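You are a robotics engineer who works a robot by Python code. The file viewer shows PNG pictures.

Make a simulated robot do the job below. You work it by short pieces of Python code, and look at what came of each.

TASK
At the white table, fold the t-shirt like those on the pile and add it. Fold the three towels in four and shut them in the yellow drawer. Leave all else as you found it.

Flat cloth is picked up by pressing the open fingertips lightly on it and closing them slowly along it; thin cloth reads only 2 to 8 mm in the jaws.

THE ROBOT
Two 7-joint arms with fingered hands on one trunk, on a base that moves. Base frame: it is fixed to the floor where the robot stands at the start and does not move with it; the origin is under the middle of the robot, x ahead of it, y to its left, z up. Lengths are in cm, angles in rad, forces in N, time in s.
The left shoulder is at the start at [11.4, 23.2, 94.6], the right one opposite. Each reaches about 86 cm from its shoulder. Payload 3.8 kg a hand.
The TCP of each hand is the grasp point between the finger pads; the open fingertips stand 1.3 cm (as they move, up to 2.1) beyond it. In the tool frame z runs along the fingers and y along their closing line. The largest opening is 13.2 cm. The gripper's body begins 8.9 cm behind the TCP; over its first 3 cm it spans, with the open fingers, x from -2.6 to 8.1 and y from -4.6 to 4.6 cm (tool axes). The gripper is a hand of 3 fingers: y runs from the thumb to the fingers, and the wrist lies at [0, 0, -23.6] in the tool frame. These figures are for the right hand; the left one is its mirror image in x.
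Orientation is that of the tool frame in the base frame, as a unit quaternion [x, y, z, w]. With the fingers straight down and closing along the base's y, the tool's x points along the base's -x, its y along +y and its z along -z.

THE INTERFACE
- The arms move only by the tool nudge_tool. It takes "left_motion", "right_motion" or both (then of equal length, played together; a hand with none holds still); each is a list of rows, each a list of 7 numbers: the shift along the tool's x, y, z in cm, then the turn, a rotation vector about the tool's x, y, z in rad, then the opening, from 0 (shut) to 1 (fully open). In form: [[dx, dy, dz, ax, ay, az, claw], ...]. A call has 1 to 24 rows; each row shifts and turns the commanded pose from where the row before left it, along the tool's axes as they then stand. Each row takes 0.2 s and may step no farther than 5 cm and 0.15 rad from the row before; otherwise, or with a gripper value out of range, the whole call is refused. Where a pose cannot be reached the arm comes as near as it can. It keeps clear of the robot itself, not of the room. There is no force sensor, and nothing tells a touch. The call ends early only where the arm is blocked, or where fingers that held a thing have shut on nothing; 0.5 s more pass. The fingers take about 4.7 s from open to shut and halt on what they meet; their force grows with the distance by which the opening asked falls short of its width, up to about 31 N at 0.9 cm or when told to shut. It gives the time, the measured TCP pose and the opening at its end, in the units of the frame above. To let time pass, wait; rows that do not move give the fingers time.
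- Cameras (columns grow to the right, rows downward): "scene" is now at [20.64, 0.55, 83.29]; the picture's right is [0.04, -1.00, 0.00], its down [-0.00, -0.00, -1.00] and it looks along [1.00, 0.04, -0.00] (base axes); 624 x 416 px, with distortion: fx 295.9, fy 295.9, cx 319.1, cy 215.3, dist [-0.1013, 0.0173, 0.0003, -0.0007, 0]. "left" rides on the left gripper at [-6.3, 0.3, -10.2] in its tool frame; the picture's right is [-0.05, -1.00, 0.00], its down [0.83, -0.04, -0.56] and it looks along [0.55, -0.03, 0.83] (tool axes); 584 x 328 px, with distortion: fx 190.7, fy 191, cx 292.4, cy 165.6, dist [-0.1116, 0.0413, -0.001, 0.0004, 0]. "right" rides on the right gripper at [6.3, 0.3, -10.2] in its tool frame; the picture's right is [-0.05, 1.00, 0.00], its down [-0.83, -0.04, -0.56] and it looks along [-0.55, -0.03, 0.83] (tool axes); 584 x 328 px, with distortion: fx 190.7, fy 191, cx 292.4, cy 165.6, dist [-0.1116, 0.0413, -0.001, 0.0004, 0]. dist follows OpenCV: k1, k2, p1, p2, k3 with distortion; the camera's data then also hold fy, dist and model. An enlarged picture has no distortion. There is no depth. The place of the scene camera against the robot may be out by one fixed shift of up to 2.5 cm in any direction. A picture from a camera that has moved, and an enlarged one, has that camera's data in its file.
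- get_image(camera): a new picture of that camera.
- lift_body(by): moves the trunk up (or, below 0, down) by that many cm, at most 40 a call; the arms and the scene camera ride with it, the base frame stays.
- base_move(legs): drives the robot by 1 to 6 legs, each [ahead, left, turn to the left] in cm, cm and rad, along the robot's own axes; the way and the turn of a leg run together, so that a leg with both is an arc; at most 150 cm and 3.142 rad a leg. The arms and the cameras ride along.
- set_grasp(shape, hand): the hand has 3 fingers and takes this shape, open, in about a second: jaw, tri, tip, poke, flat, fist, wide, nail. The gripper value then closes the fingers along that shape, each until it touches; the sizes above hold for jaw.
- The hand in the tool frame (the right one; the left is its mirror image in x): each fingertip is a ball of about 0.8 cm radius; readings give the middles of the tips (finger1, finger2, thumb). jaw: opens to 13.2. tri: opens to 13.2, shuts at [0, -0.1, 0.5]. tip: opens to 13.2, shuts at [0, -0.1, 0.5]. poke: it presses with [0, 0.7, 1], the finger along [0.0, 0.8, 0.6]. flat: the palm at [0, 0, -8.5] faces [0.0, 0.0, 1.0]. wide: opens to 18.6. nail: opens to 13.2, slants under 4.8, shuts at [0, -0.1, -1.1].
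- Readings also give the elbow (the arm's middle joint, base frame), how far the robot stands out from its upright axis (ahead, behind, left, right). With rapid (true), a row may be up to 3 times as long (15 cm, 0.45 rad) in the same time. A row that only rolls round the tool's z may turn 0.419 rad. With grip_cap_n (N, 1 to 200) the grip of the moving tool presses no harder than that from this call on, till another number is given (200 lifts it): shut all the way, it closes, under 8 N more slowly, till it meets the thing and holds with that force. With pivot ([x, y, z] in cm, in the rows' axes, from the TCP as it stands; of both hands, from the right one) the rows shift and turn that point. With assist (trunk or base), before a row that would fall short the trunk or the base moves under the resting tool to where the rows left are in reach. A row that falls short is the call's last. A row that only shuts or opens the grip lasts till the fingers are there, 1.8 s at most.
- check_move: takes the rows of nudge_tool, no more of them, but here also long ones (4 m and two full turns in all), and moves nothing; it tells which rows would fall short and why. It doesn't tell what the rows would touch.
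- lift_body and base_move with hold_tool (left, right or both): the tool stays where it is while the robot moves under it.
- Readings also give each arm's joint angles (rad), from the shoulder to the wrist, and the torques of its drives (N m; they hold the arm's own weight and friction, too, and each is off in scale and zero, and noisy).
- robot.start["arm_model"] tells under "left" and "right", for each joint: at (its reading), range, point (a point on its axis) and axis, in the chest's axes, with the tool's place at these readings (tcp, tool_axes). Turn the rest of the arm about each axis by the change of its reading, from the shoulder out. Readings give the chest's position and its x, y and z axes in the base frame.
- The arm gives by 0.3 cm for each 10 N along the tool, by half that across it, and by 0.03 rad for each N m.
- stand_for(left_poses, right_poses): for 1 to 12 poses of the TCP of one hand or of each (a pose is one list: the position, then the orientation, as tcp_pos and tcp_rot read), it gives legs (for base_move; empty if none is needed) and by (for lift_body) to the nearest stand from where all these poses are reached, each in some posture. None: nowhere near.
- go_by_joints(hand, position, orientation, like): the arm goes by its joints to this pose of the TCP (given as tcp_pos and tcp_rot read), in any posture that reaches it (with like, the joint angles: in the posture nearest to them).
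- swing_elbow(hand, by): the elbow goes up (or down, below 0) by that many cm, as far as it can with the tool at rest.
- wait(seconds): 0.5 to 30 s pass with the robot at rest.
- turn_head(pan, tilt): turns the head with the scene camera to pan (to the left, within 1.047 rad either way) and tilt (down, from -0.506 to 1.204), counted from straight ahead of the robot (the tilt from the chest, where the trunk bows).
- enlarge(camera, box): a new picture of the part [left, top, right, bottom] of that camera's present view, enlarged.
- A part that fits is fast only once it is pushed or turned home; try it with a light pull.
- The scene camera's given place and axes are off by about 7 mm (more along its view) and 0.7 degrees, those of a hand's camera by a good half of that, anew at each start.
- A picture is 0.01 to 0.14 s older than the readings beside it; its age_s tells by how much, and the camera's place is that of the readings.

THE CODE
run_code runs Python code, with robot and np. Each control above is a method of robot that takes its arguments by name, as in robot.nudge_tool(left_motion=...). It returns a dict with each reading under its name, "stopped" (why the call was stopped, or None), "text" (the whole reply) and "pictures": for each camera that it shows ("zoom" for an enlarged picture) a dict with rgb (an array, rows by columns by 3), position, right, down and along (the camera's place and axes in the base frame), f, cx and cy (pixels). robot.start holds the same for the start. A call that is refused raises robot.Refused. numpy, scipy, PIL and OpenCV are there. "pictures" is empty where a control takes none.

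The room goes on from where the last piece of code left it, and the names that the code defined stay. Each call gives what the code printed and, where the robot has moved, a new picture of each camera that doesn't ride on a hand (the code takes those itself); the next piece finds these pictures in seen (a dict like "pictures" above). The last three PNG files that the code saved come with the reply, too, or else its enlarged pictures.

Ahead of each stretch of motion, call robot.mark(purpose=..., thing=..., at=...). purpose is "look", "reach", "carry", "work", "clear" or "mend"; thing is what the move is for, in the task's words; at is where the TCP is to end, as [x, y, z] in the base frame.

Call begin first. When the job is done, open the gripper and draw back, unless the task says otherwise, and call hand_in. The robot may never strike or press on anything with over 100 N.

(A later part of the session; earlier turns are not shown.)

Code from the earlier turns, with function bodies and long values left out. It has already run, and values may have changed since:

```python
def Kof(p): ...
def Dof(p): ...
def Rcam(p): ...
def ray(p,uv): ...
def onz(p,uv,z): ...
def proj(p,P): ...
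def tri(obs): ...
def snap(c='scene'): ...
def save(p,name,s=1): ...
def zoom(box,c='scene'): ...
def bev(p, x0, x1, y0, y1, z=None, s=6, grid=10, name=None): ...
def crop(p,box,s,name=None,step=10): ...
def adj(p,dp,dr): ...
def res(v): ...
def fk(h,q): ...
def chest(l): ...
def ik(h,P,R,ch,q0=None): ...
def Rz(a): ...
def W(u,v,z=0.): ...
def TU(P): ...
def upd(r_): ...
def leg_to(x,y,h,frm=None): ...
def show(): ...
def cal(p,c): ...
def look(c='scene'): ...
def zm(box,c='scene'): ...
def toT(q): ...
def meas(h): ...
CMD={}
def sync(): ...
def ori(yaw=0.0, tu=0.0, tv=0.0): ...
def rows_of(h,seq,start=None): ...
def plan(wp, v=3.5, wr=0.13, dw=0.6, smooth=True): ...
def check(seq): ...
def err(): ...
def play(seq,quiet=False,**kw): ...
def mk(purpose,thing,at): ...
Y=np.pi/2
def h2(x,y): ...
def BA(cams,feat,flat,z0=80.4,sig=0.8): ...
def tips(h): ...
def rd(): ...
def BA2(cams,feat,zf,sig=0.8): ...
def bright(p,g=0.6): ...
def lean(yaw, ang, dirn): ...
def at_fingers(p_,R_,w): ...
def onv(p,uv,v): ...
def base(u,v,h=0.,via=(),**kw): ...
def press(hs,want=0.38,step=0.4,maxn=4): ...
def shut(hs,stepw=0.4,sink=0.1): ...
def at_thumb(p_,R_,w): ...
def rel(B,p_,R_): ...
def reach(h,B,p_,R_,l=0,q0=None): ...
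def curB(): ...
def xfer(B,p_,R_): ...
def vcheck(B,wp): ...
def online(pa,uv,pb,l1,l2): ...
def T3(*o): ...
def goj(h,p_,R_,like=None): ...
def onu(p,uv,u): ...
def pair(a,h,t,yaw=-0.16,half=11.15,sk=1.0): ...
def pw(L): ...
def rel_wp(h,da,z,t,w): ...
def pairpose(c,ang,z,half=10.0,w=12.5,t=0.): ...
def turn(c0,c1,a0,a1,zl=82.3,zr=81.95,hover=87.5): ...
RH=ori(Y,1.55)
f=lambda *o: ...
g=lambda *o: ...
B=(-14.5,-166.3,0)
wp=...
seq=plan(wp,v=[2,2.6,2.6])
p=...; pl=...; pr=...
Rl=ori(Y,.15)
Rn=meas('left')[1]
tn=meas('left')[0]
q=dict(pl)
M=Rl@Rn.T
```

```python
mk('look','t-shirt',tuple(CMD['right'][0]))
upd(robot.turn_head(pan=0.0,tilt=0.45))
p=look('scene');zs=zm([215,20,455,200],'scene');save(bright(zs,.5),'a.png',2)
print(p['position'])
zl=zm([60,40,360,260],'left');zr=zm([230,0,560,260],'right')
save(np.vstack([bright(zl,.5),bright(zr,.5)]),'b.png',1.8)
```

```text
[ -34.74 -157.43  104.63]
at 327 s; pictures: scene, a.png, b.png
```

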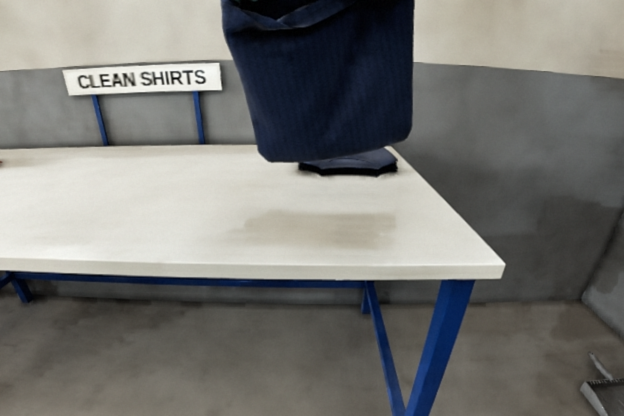

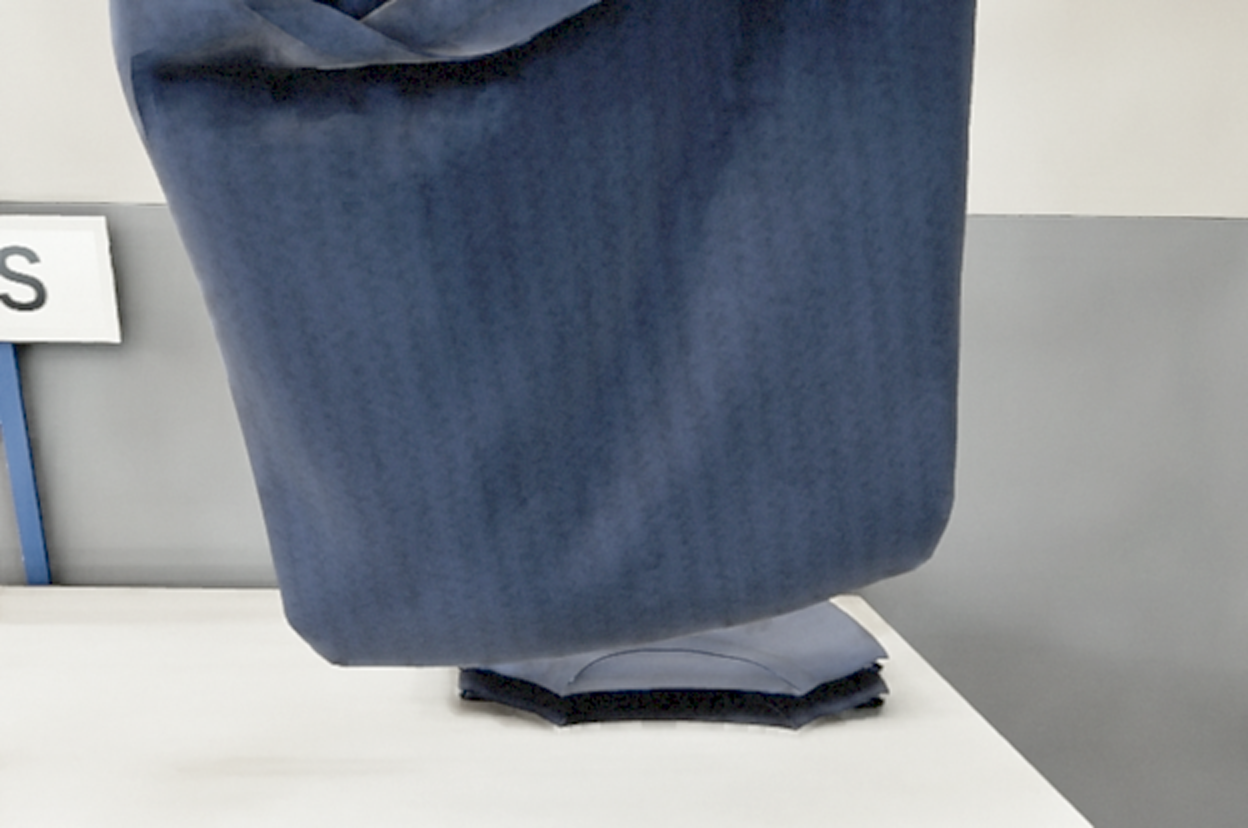

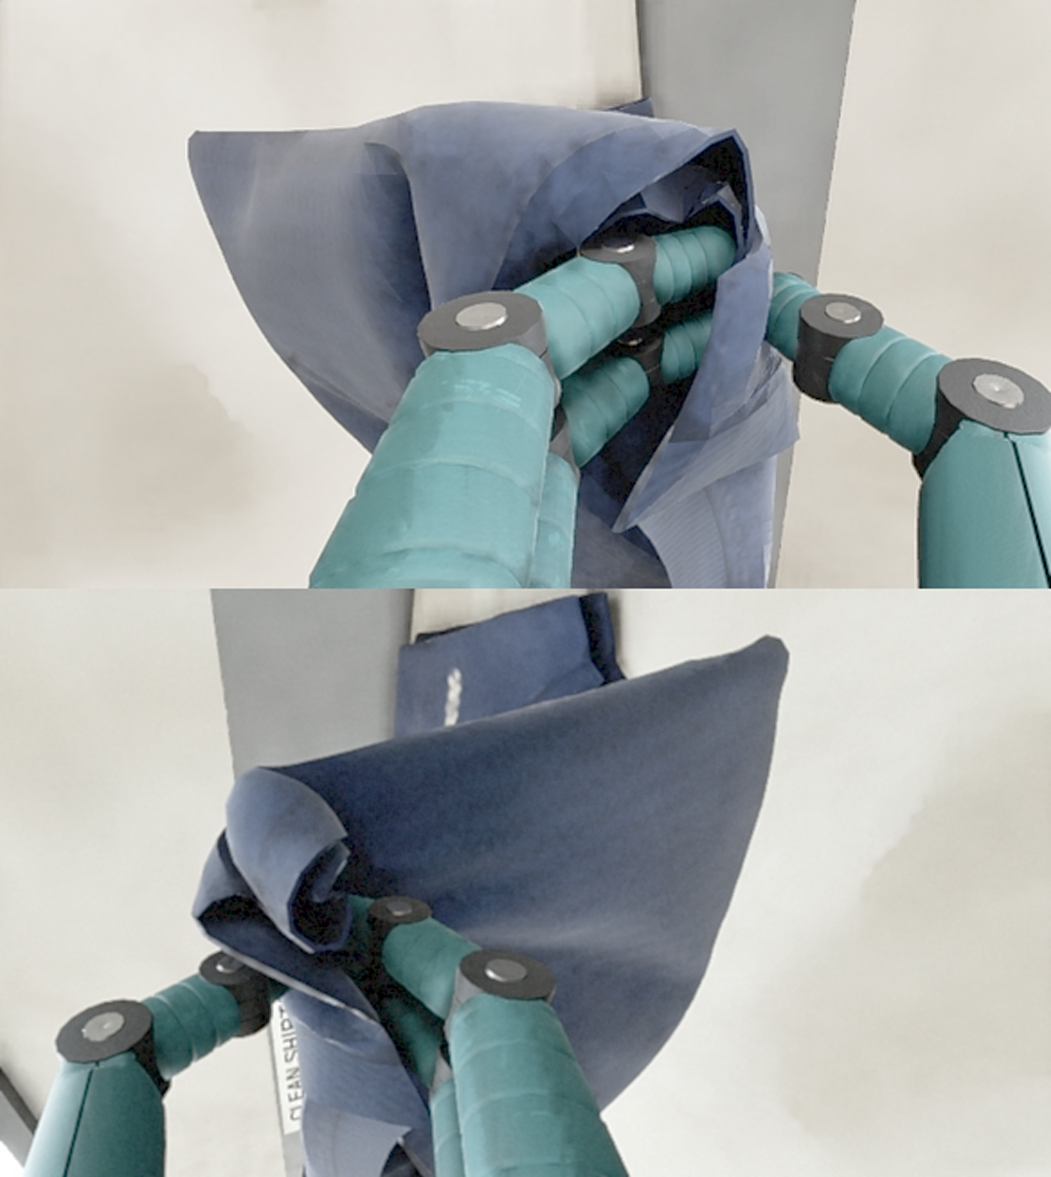

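```python
upd(robot.turn_head(pan=0.0,tilt=0.05))
p=look('scene');zs=zm([190,70,470,300],'scene');save(bright(zs,.5),'a.png',2)
pl=look('left');save(bright(pl,.5),'b.png',2);rd()
```

```text
left dz -0.06 w 1.15 tips [ 1.02  0.3   0.92  0.29 -0.87  0.09] tq [17.65, 5.82, 6.91, -0.86, -0.95, 0.24, -0.06]
  right dz -0.01 w 0.9 tips [ 0.9   0.41  0.73  0.25 -0.53 -0.08] tq [18.82, 5.72, 6.36, -2.33, -0.85, -0.09, 0.0]
at 329 s; pictures: scene, a.png, b.png
```

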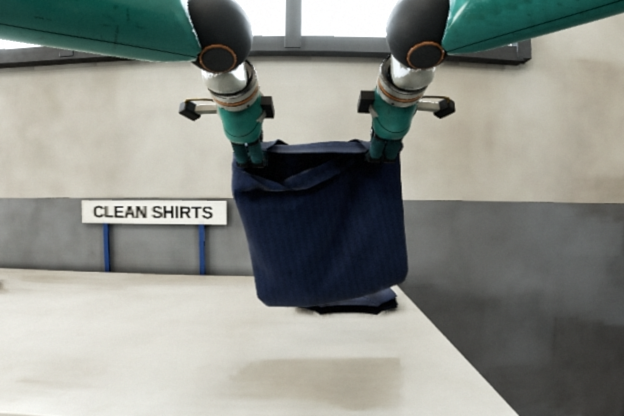

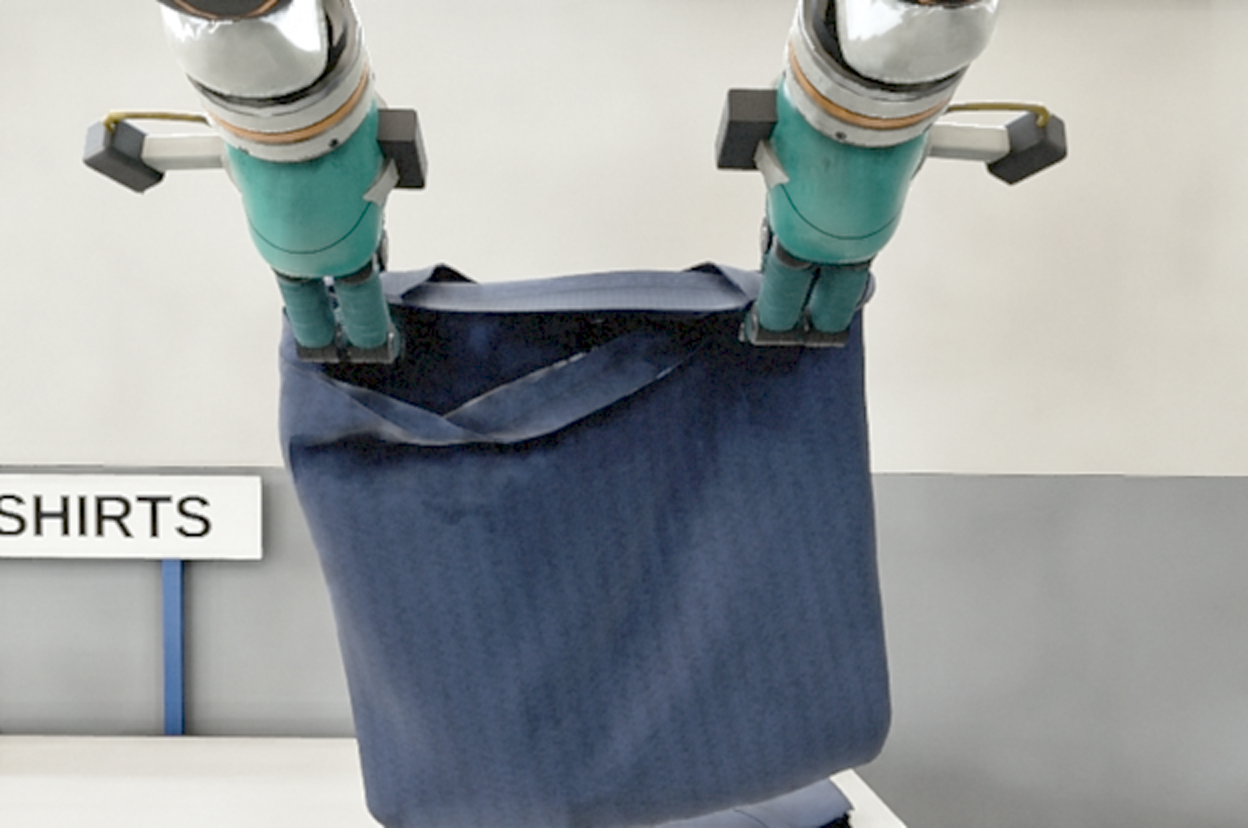

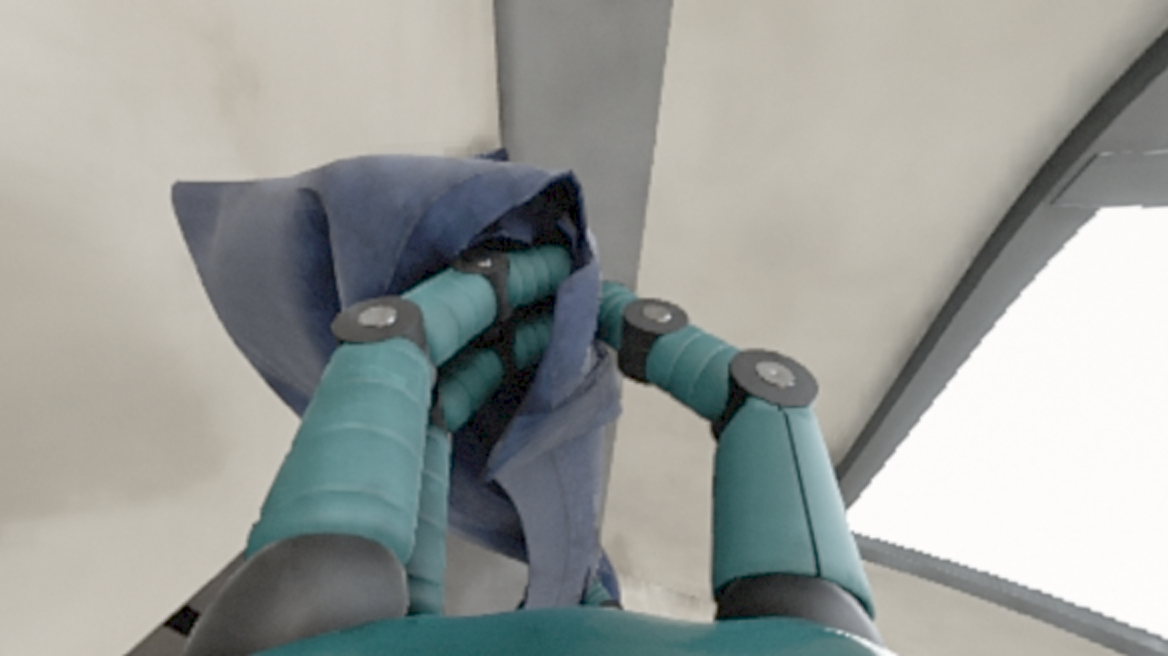

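```python
mk('mend','t-shirt',(-7,-157.7,81.5))
wp={h:[((18.5,vv-1.5,112.5),ori(Y,1.25)),((16.5,vv-1.5,108),ori(Y,1.25)),((9,vv-2.5,98.5),ori(Y,1.3)),((0,vv-3.5,88.5),ori(Y,1.45)),((-7,vv-3.5,81.2),RH)] for h,vv in (('left',-147.4+3.5),('right',-168.1+3.5))}
seq=plan(wp,v=[2,1.8,1.8,1.8,1.6])
upd(robot.turn_head(pan=0.0,tilt=0.62))
if 'every row' in check(seq):
    play(seq)
    pl=look('left');pr=look('right');p=look('scene')
    zl=zm([160,20,420,260],'left');zr=zm([170,20,430,260],'right')
    save(np.vstack([bright(zl,.5),bright(zr,.5)]),'b.png',1.8);zs=zm([170,110,460,300],'scene');save(bright(zs,.5),'a.png',2)
```

```text
check: every row is in reach
left fingertips at the last pose, as now bent (base frame): [[50.7, -115.1, 80.2], [50.6, -117.5, 80.3], [50.5, -116.2, 82.1]]
right fingertips at the last pose, as now bent (base frame): [[49.4, -138.1, 80.3], [49.5, -135.7, 80.4], [49.1, -136.8, 81.7]]
rows 27 {'left': ([0.06, 0.06, -0.01], 0.008, 1.14), 'right': ([-0.01, 0.08, -0.06], 0.005, 0.89)}
at 338 s; pictures: scene, b.png, a.png
```

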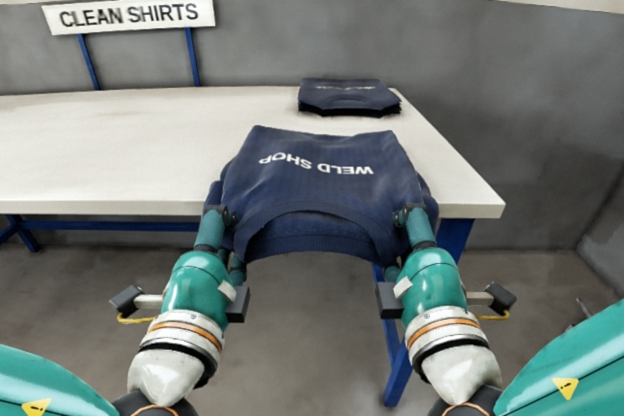

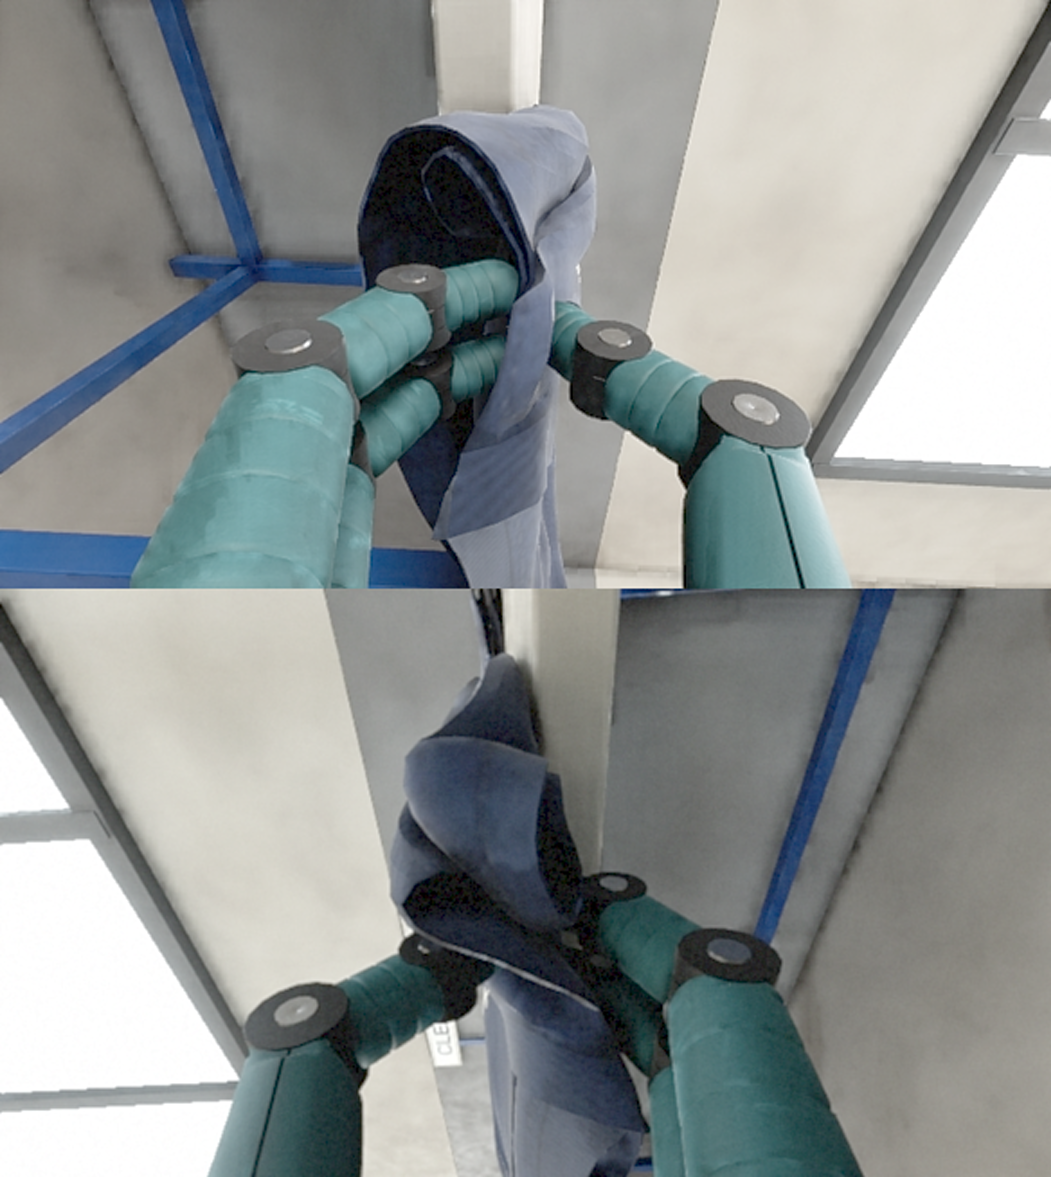

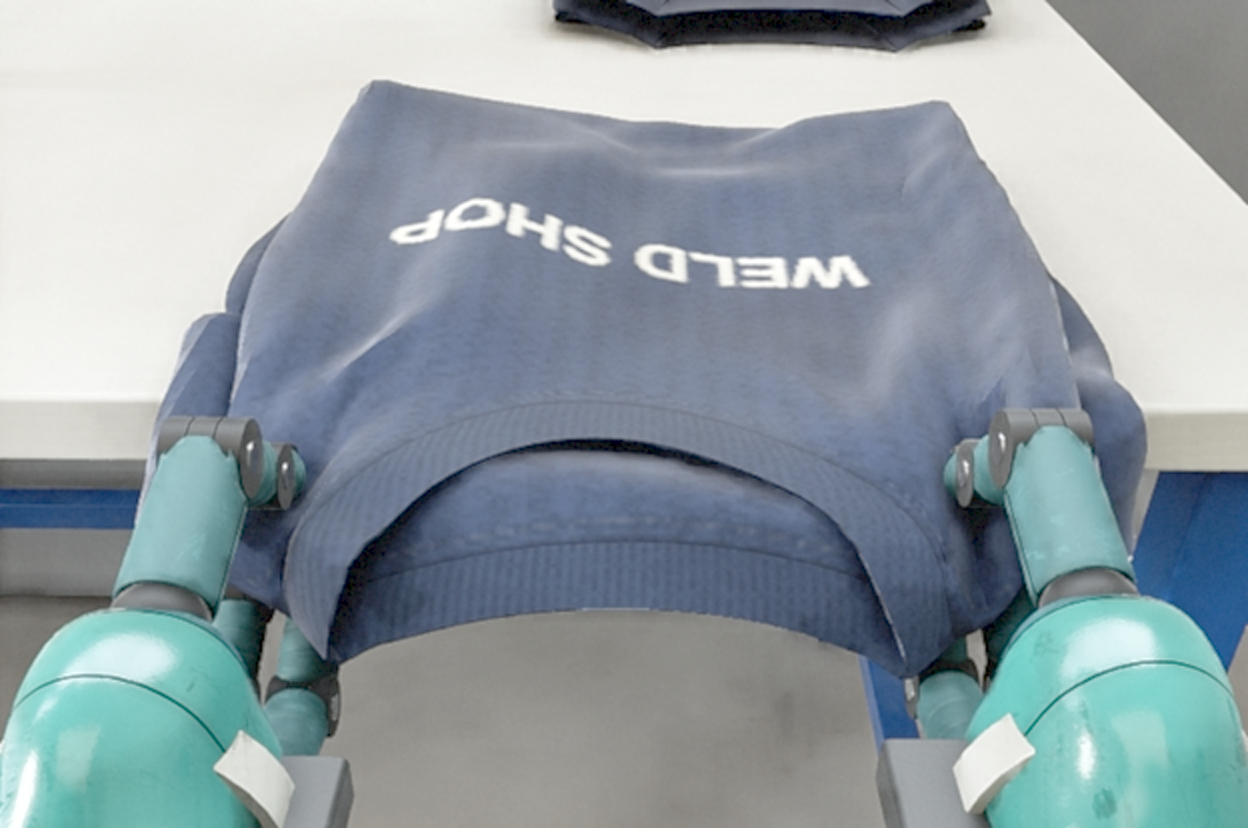

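```python
b=bev(zs,-18,45,-185,-132,z=82,s=13,grid=5);save(bright(b,.5),'a.png')
pr=look('right')
zr2=zm([230,150,400,300],'right');save(bright(zr2,.4),'b.png',2)
for uu in (-1,-3,-5): print(uu,onu(zl,np.array([(425,128),(372,175),(360,230),(370,290),(400,462),(440,535)])/1.8,uu).round(1).tolist())
```

```text
-1 [[-1.0, -143.1, 77.4], [-1.0, -144.6, 75.4], [-1.0, -146.6, 74.7], [-1.0, -149.0, 74.6], [-1.0, -159.1, 74.5], [-1.0, -165.5, 76.2]]
-3 [[-3.0, -142.8, 77.9], [-3.0, -144.2, 76.2], [-3.0, -145.9, 75.5], [-3.0, -148.0, 75.4], [-3.0, -156.9, 75.4], [-3.0, -162.4, 76.8]]
-5 [[-5.0, -142.6, 78.4], [-5.0, -143.7, 76.9], [-5.0, -145.2, 76.3], [-5.0, -147.1, 76.3], [-5.0, -154.6, 76.2], [-5.0, -159.4, 77.4]]
at 338 s; pictures: a.png, b.png
```

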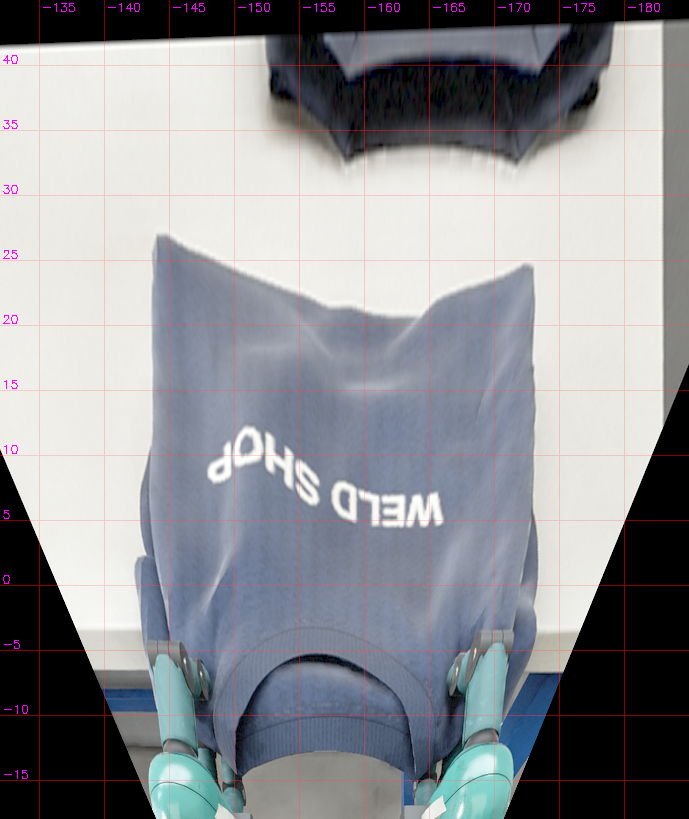

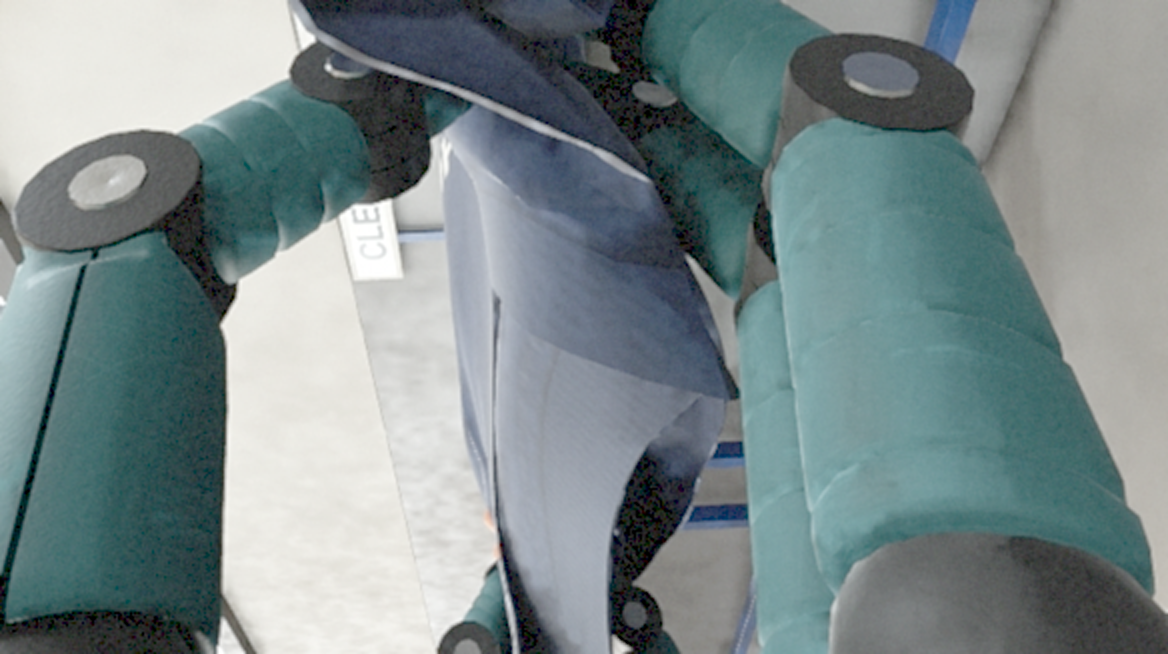

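```python
sync()
mk('mend','t-shirt',(-1,-147.5,78.3))
wp={'left':[((-7,-147.4,80.0),RH,7.0),((-6.8,-147.4,78.2),RH,13.0),((-1.0,-147.4,78.0),RH,13.0)]}
seq=plan(wp,v=[1,1,1.5],dw=0.6)
if 'every row' in check(seq):
    play(seq)
    pl=look('left');p=look('scene')
    save(bright(pl,.45),'b.png',2);zs=zm([170,110,460,300],'scene');save(bright(zs,.5),'a.png',2)
```

```text
check: every row is in reach
left fingertips at the last pose, as now bent (base frame): [[56.6, -115.5, 77.0], [56.5, -117.9, 77.1], [56.5, -116.7, 78.9]]
rows 26 {'left': ([-0.03, -0.03, 0.01], 0.001, 12.93), 'right': ([-0.02, 0.03, 0.07], 0.0, 0.89)}
at 346 s; pictures: scene, b.png, a.png
```

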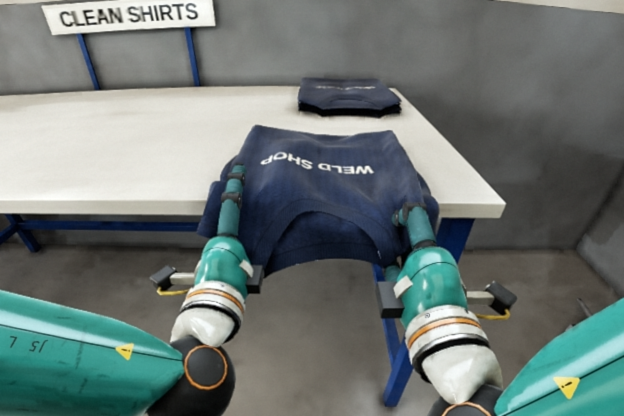

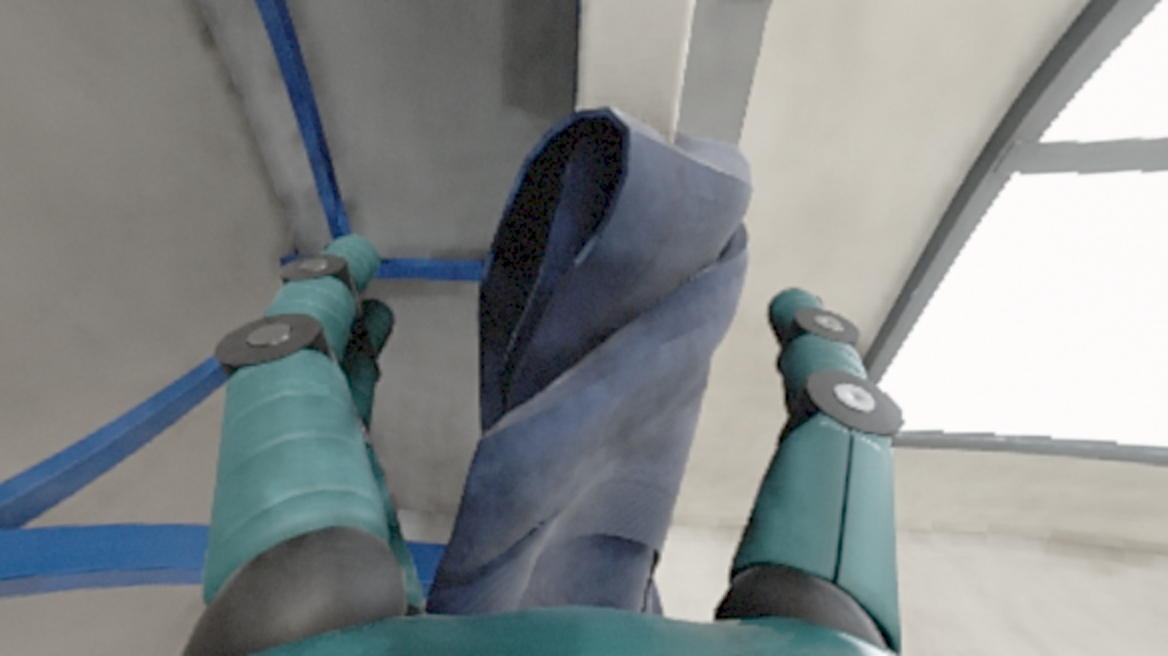

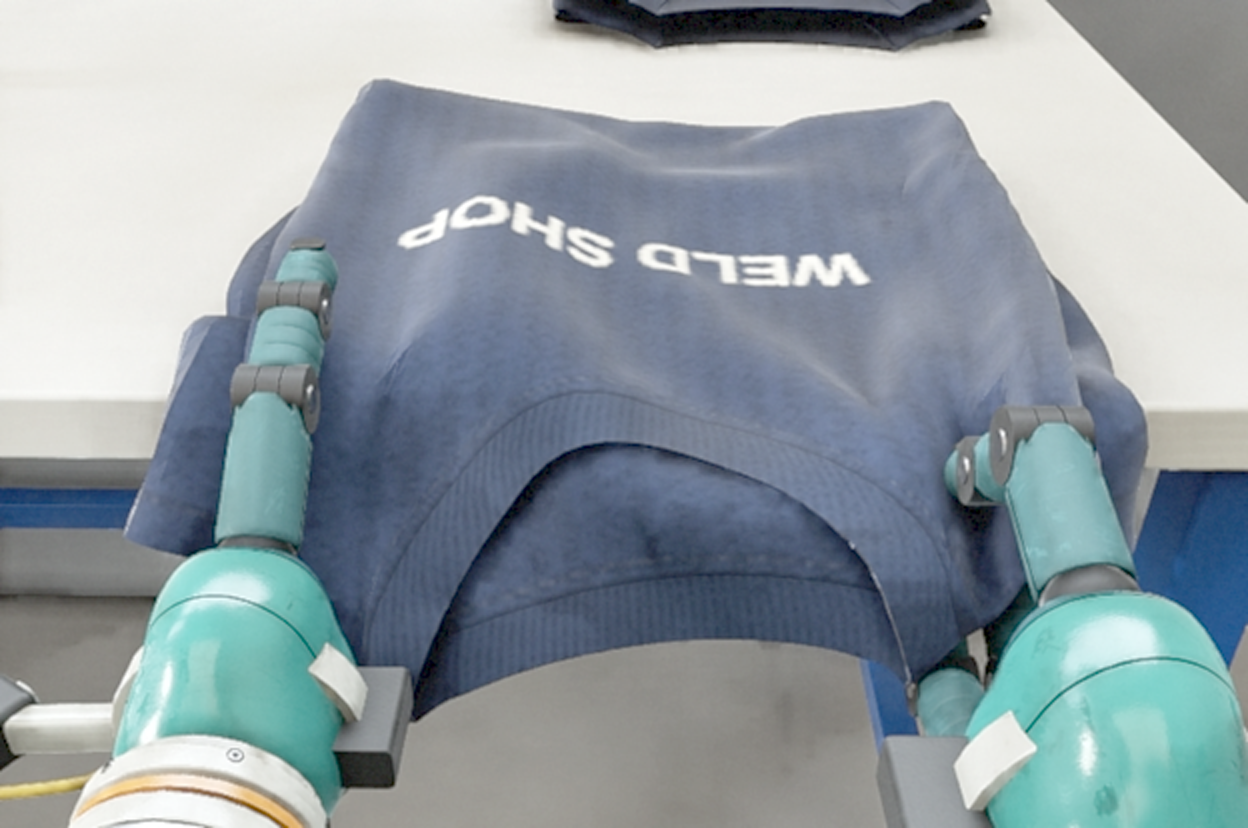

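```python
for uu in (1,0,-1,-2,-3,-5): print(uu,onu(pl,np.array([(580,110),(515,185),(481,290),(480,380)])/2,uu).round(1).tolist(),onu(zl,np.array([(360,230),(370,290)])/1.8,uu).round(1).tolist())
print(tips('left').round(1))
print('slab low edge',onu(pl,np.array([(577,50)])/2,0).round(1),'top',onu(pl,np.array([(688,50)])/2,0).round(1))
```

```text
1 [[1.0, -141.9, 77.7], [1.0, -144.1, 75.7], [1.0, -147.9, 74.3], [1.0, -152.2, 73.8]] [[1.0, -147.2, 73.8], [1.0, -150.0, 73.8]]
0 [[0.0, -141.9, 77.7], [0.0, -143.9, 75.9], [0.0, -147.3, 74.6], [0.0, -151.3, 74.1]] [[0.0, -146.9, 74.3], [0.0, -149.5, 74.2]]
-1 [[-1.0, -141.8, 77.7], [-1.0, -143.7, 76.1], [-1.0, -146.8, 74.9], [-1.0, -150.4, 74.5]] [[-1.0, -146.6, 74.7], [-1.0, -149.0, 74.6]]
-2 [[-2.0, -141.8, 77.8], [-2.0, -143.4, 76.3], [-2.0, -146.3, 75.2], [-2.0, -149.5, 74.8]] [[-2.0, -146.2, 75.1], [-2.0, -148.5, 75.0]]
-3 [[-3.0, -141.7, 77.8], [-3.0, -143.2, 76.5], [-3.0, -145.7, 75.5], [-3.0, -148.6, 75.2]] [[-3.0, -145.9, 75.5], [-3.0, -148.0, 75.4]]
-5 [[-5.0, -141.6, 77.9], [-5.0, -142.7, 76.9], [-5.0, -144.6, 76.1], [-5.0, -146.9, 75.9]] [[-5.0, -145.2, 76.3], [-5.0, -147.1, 76.3]]
[[  -0.7 -146.3   70.7]
 [  -0.6 -148.7   70.7]
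 [  -0.5 -147.4   85.5]]
slab low edge [[   0.  -140.5   77.6]] top [[   0.  -140.4   80.3]]
at 346 s; pictures: none, as the robot has not moved
```

```python
mk('mend','t-shirt',(-2.9,-147.4,80.7))
wp={'left':[((-1.2,-147.4,78.9),RH,8.0),((-1.6,-147.4,80.0),RH,5.0),((-2.4,-147.4,80.5),RH,2.6),((-2.9,-147.4,80.7),RH,0.0)]}
seq=plan(wp,v=1,dw=0.5)
play(seq);play({'left':[(CMD['left'][0],CMD['left'][1],0.)]});rd()
pl=look('left');p=look('scene')
save(bright(pl,.45),'b.png',2);zs=zm([170,110,460,300],'scene');save(bright(zs,.5),'a.png',2)
```

```text
rows 26 {'left': ([-0.05, -0.04, 0.04], 0.001, 1.69), 'right': ([-0.02, 0.01, 0.07], 0.0, 0.89)}
rows 1 {'left': ([-0.03, -0.03, 0.03], 0.001, 1.66), 'right': ([-0.02, 0.01, 0.07], 0.0, 0.89)}
  left dz 0.03 w 1.66 tips [ 1.14  0.24  1.    0.19 -1.03 -0.01] tq [12.05, 3.24, 4.52, 2.04, -0.73, -0.32, -0.06]
  right dz 0.07 w 0.89 tips [ 0.9   0.41  0.73  0.25 -0.53 -0.08] tq [13.16, 3.23, 4.02, 2.01, -0.69, -0.65, -0.01]
at 354 s; pictures: scene, b.png, a.png
```

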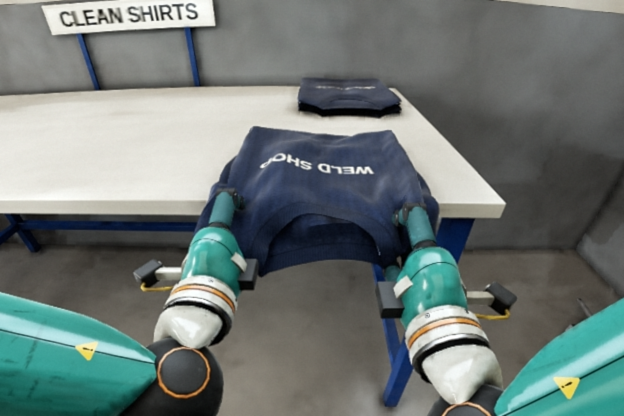

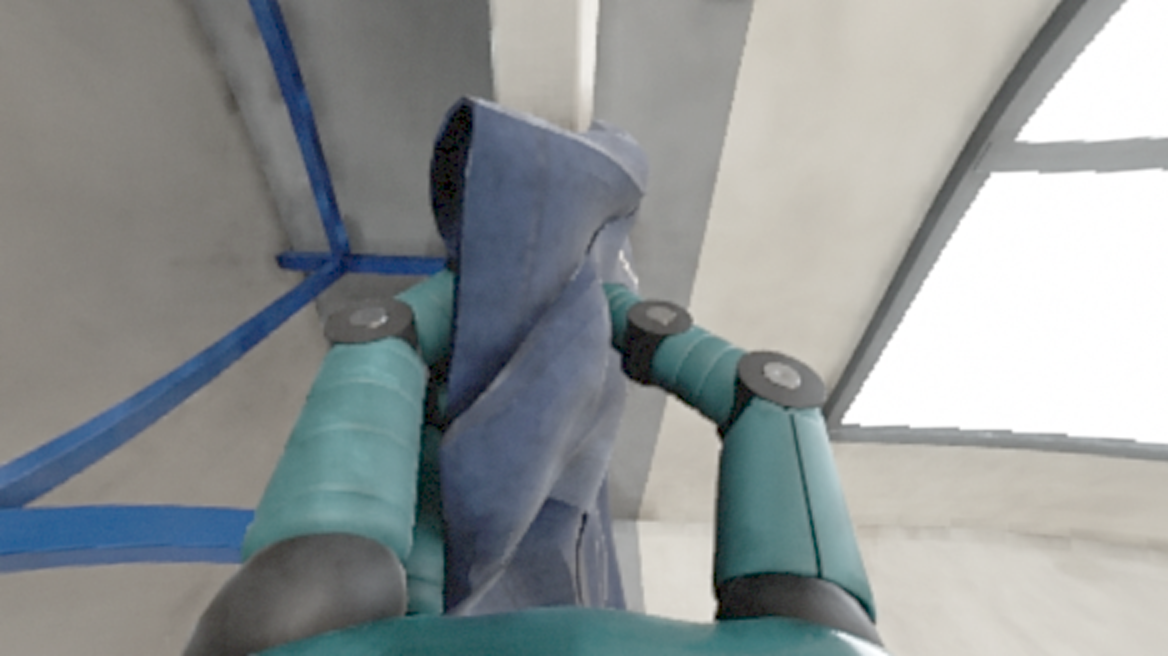

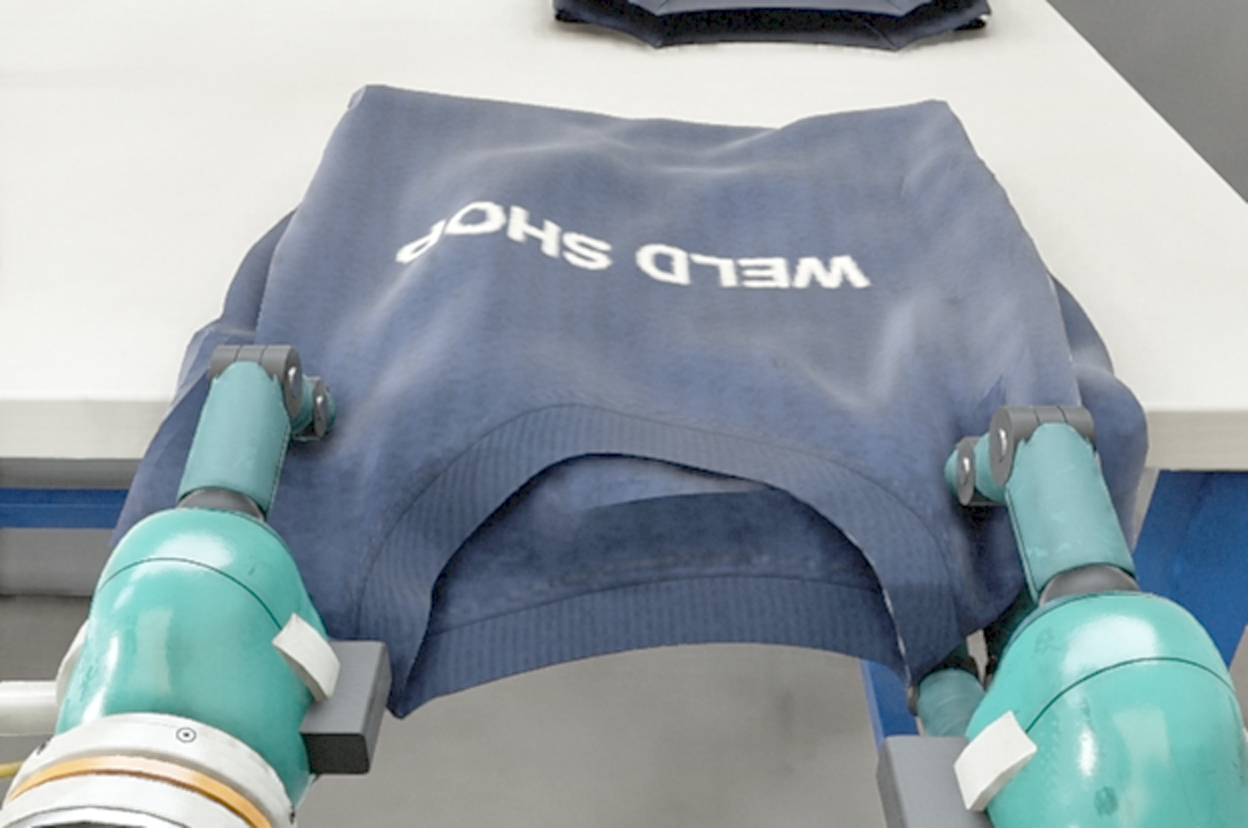

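```python
sync()
mk('carry','t-shirt',(61,-166,116))
wp={'left':[((-1.0,-147.4,87),ori(Y,1.5)),((7,-147.3,101),ori(Y,1.35)),((15,-147.2,114.5),ori(Y,1.25))],
    'right':[((-4.5,-168.1,88.5),ori(Y,1.5)),((5.3,-168.1,103),ori(Y,1.35)),((15,-168.1,116.8),ori(Y,1.25))]}
seq=plan(wp,v=[2,2.6,2.6])
if 'every row' in check(seq):
    play(seq)
    upd(robot.turn_head(pan=0.0,tilt=0.22))
    pl=look('left');pr=look('right');p=look('scene')
    zs=zm([190,20,470,260],'scene');save(bright(zs,.5),'a.png',2)
    save(np.vstack([bright(pl['rgb']),bright(pr['rgb'])]),'b.png',1.6)
```

```text
check: every row is in reach
left fingertips at the last pose, as now bent (base frame): [[72.2, -116.1, 113.4], [72.1, -118.5, 113.5], [72.6, -117.3, 115.4]]
right fingertips at the last pose, as now bent (base frame): [[71.3, -139.4, 115.8], [71.3, -137.0, 115.9], [71.4, -138.2, 117.2]]
rows 18 {'left': ([-0.05, 0.08, -0.07], 0.008, 1.45), 'right': ([0.19, 0.05, -0.08], 0.004, 0.85)}
at 360 s; pictures: scene, a.png, b.png
```

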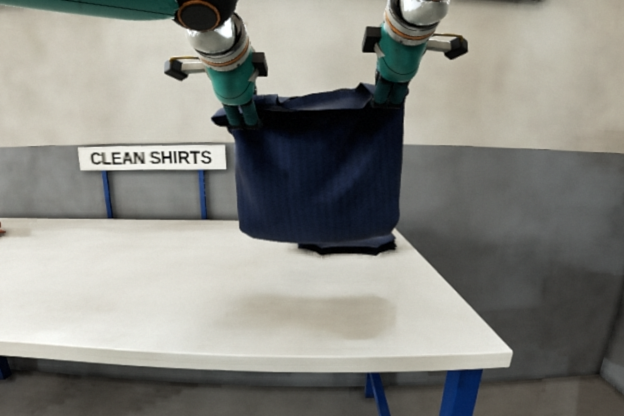

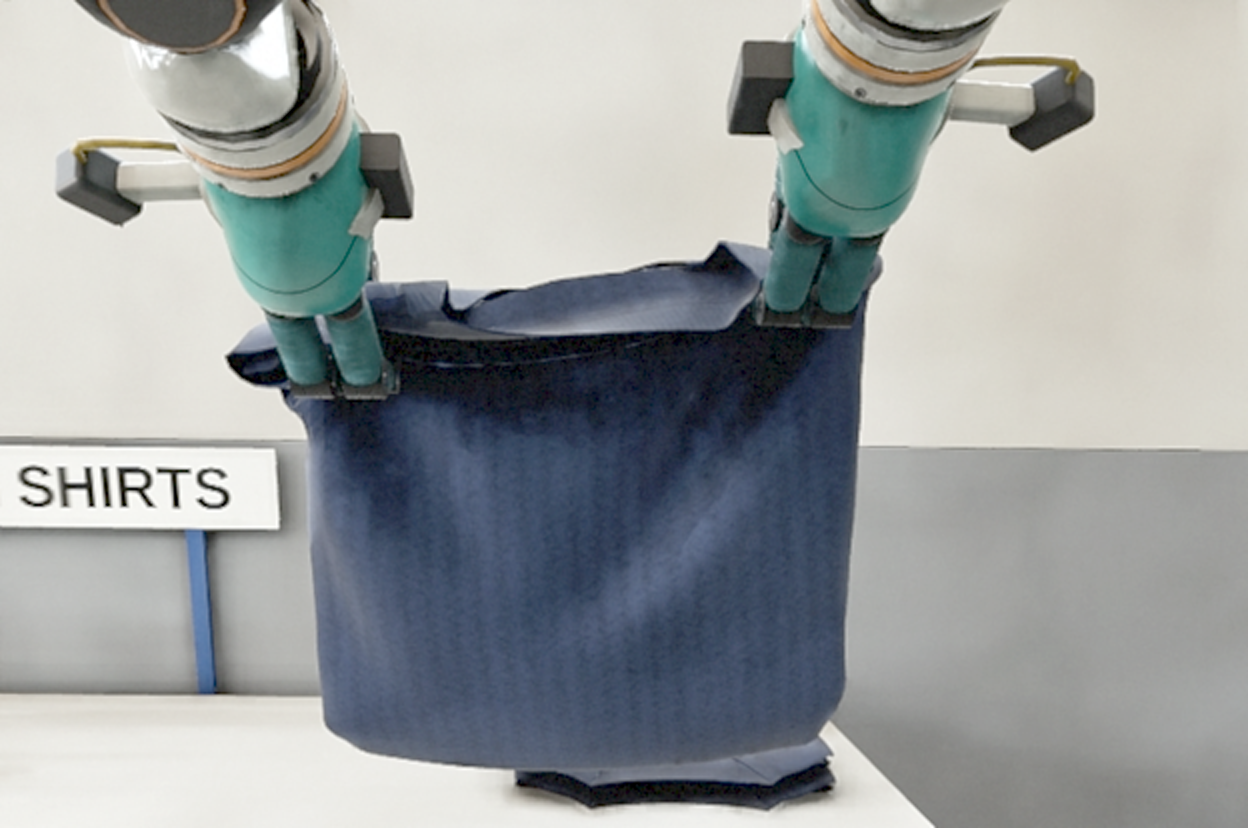

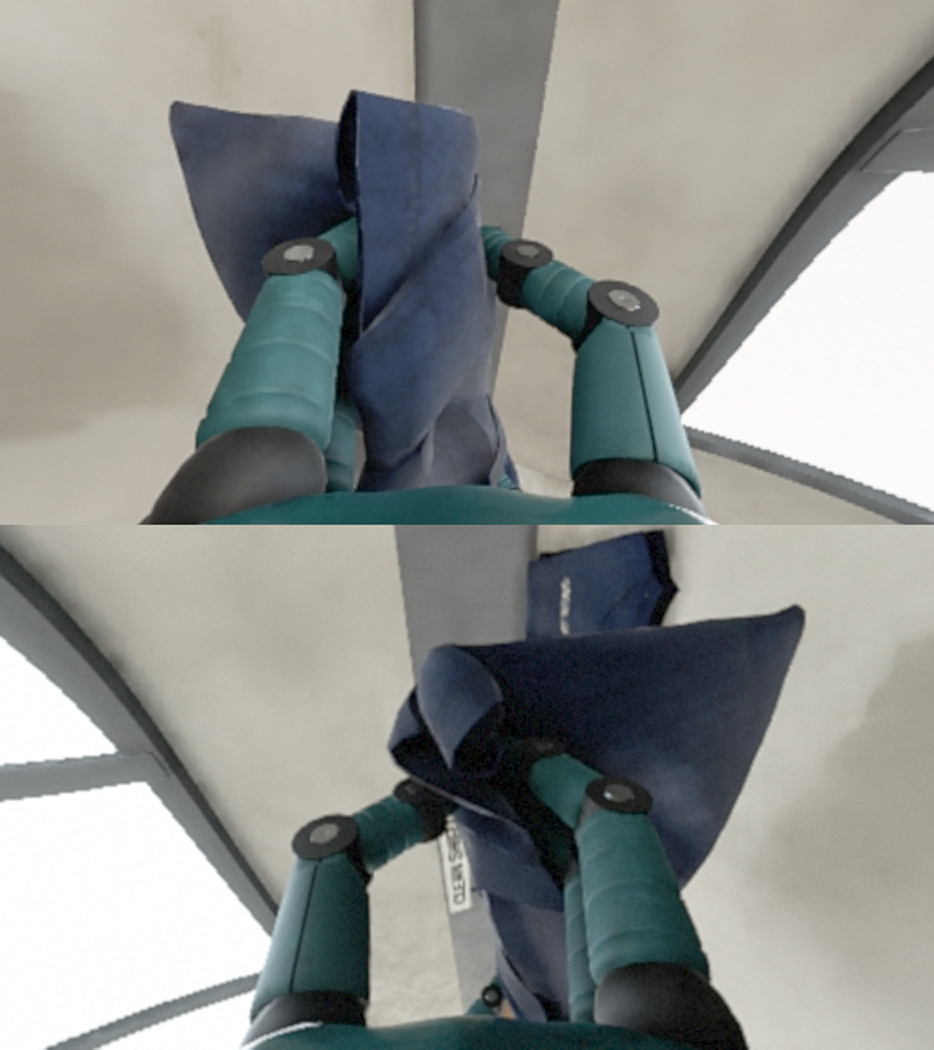

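```python
print('botL',f((zs,np.array((325,725))/2),(pl,np.array((173,104))/1.6)))
print('botR',f((zs,np.array((843,695))/2),(pr,np.array((801,84))/1.6)))
print(onu(zs,[h2(400,757),h2(580,770),h2(780,748)],18).round(1))
mk('carry','t-shirt',(58,-164,116))
base(-14.5,-162.5,0.)
show()
p=look('scene');save(bright(p),'a.png',2)
```

```text
botL ([19.2, -143.2, 92.7], [0.29, 0.29])
botR ([17.9, -172.7, 94.9], [0.11, 0.11])
[[  18.  -147.4   91.1]
 [  18.  -157.7   90.4]
 [  18.  -169.2   91.8]]
STOPPED: stopped in leg 1: the robot was blocked (the scanner: something stands in the base's way); the commanded pose is now the measured one
base [ -19.84 -161.92] 0.0
left T [  52.01 -150.8   114.42] rot [-0.559, 0.587, -0.426, 0.402] w 1.45 q [1.587, 0.792, -1.253, 1.536, 0.412, -1.103, -1.742]
right T [  52.26 -171.73  116.71] rot [-0.557, 0.589, -0.425, 0.402] w 0.85 q [1.792, 0.815, -1.501, 1.515, 0.534, -1.03, -1.611]
base [36.69, -129.94, -0.06] [ -19.84 -161.92    0.  ] trunk [-48.2, -0.1] clock 367.0
at 367 s; pictures: scene, a.png
```

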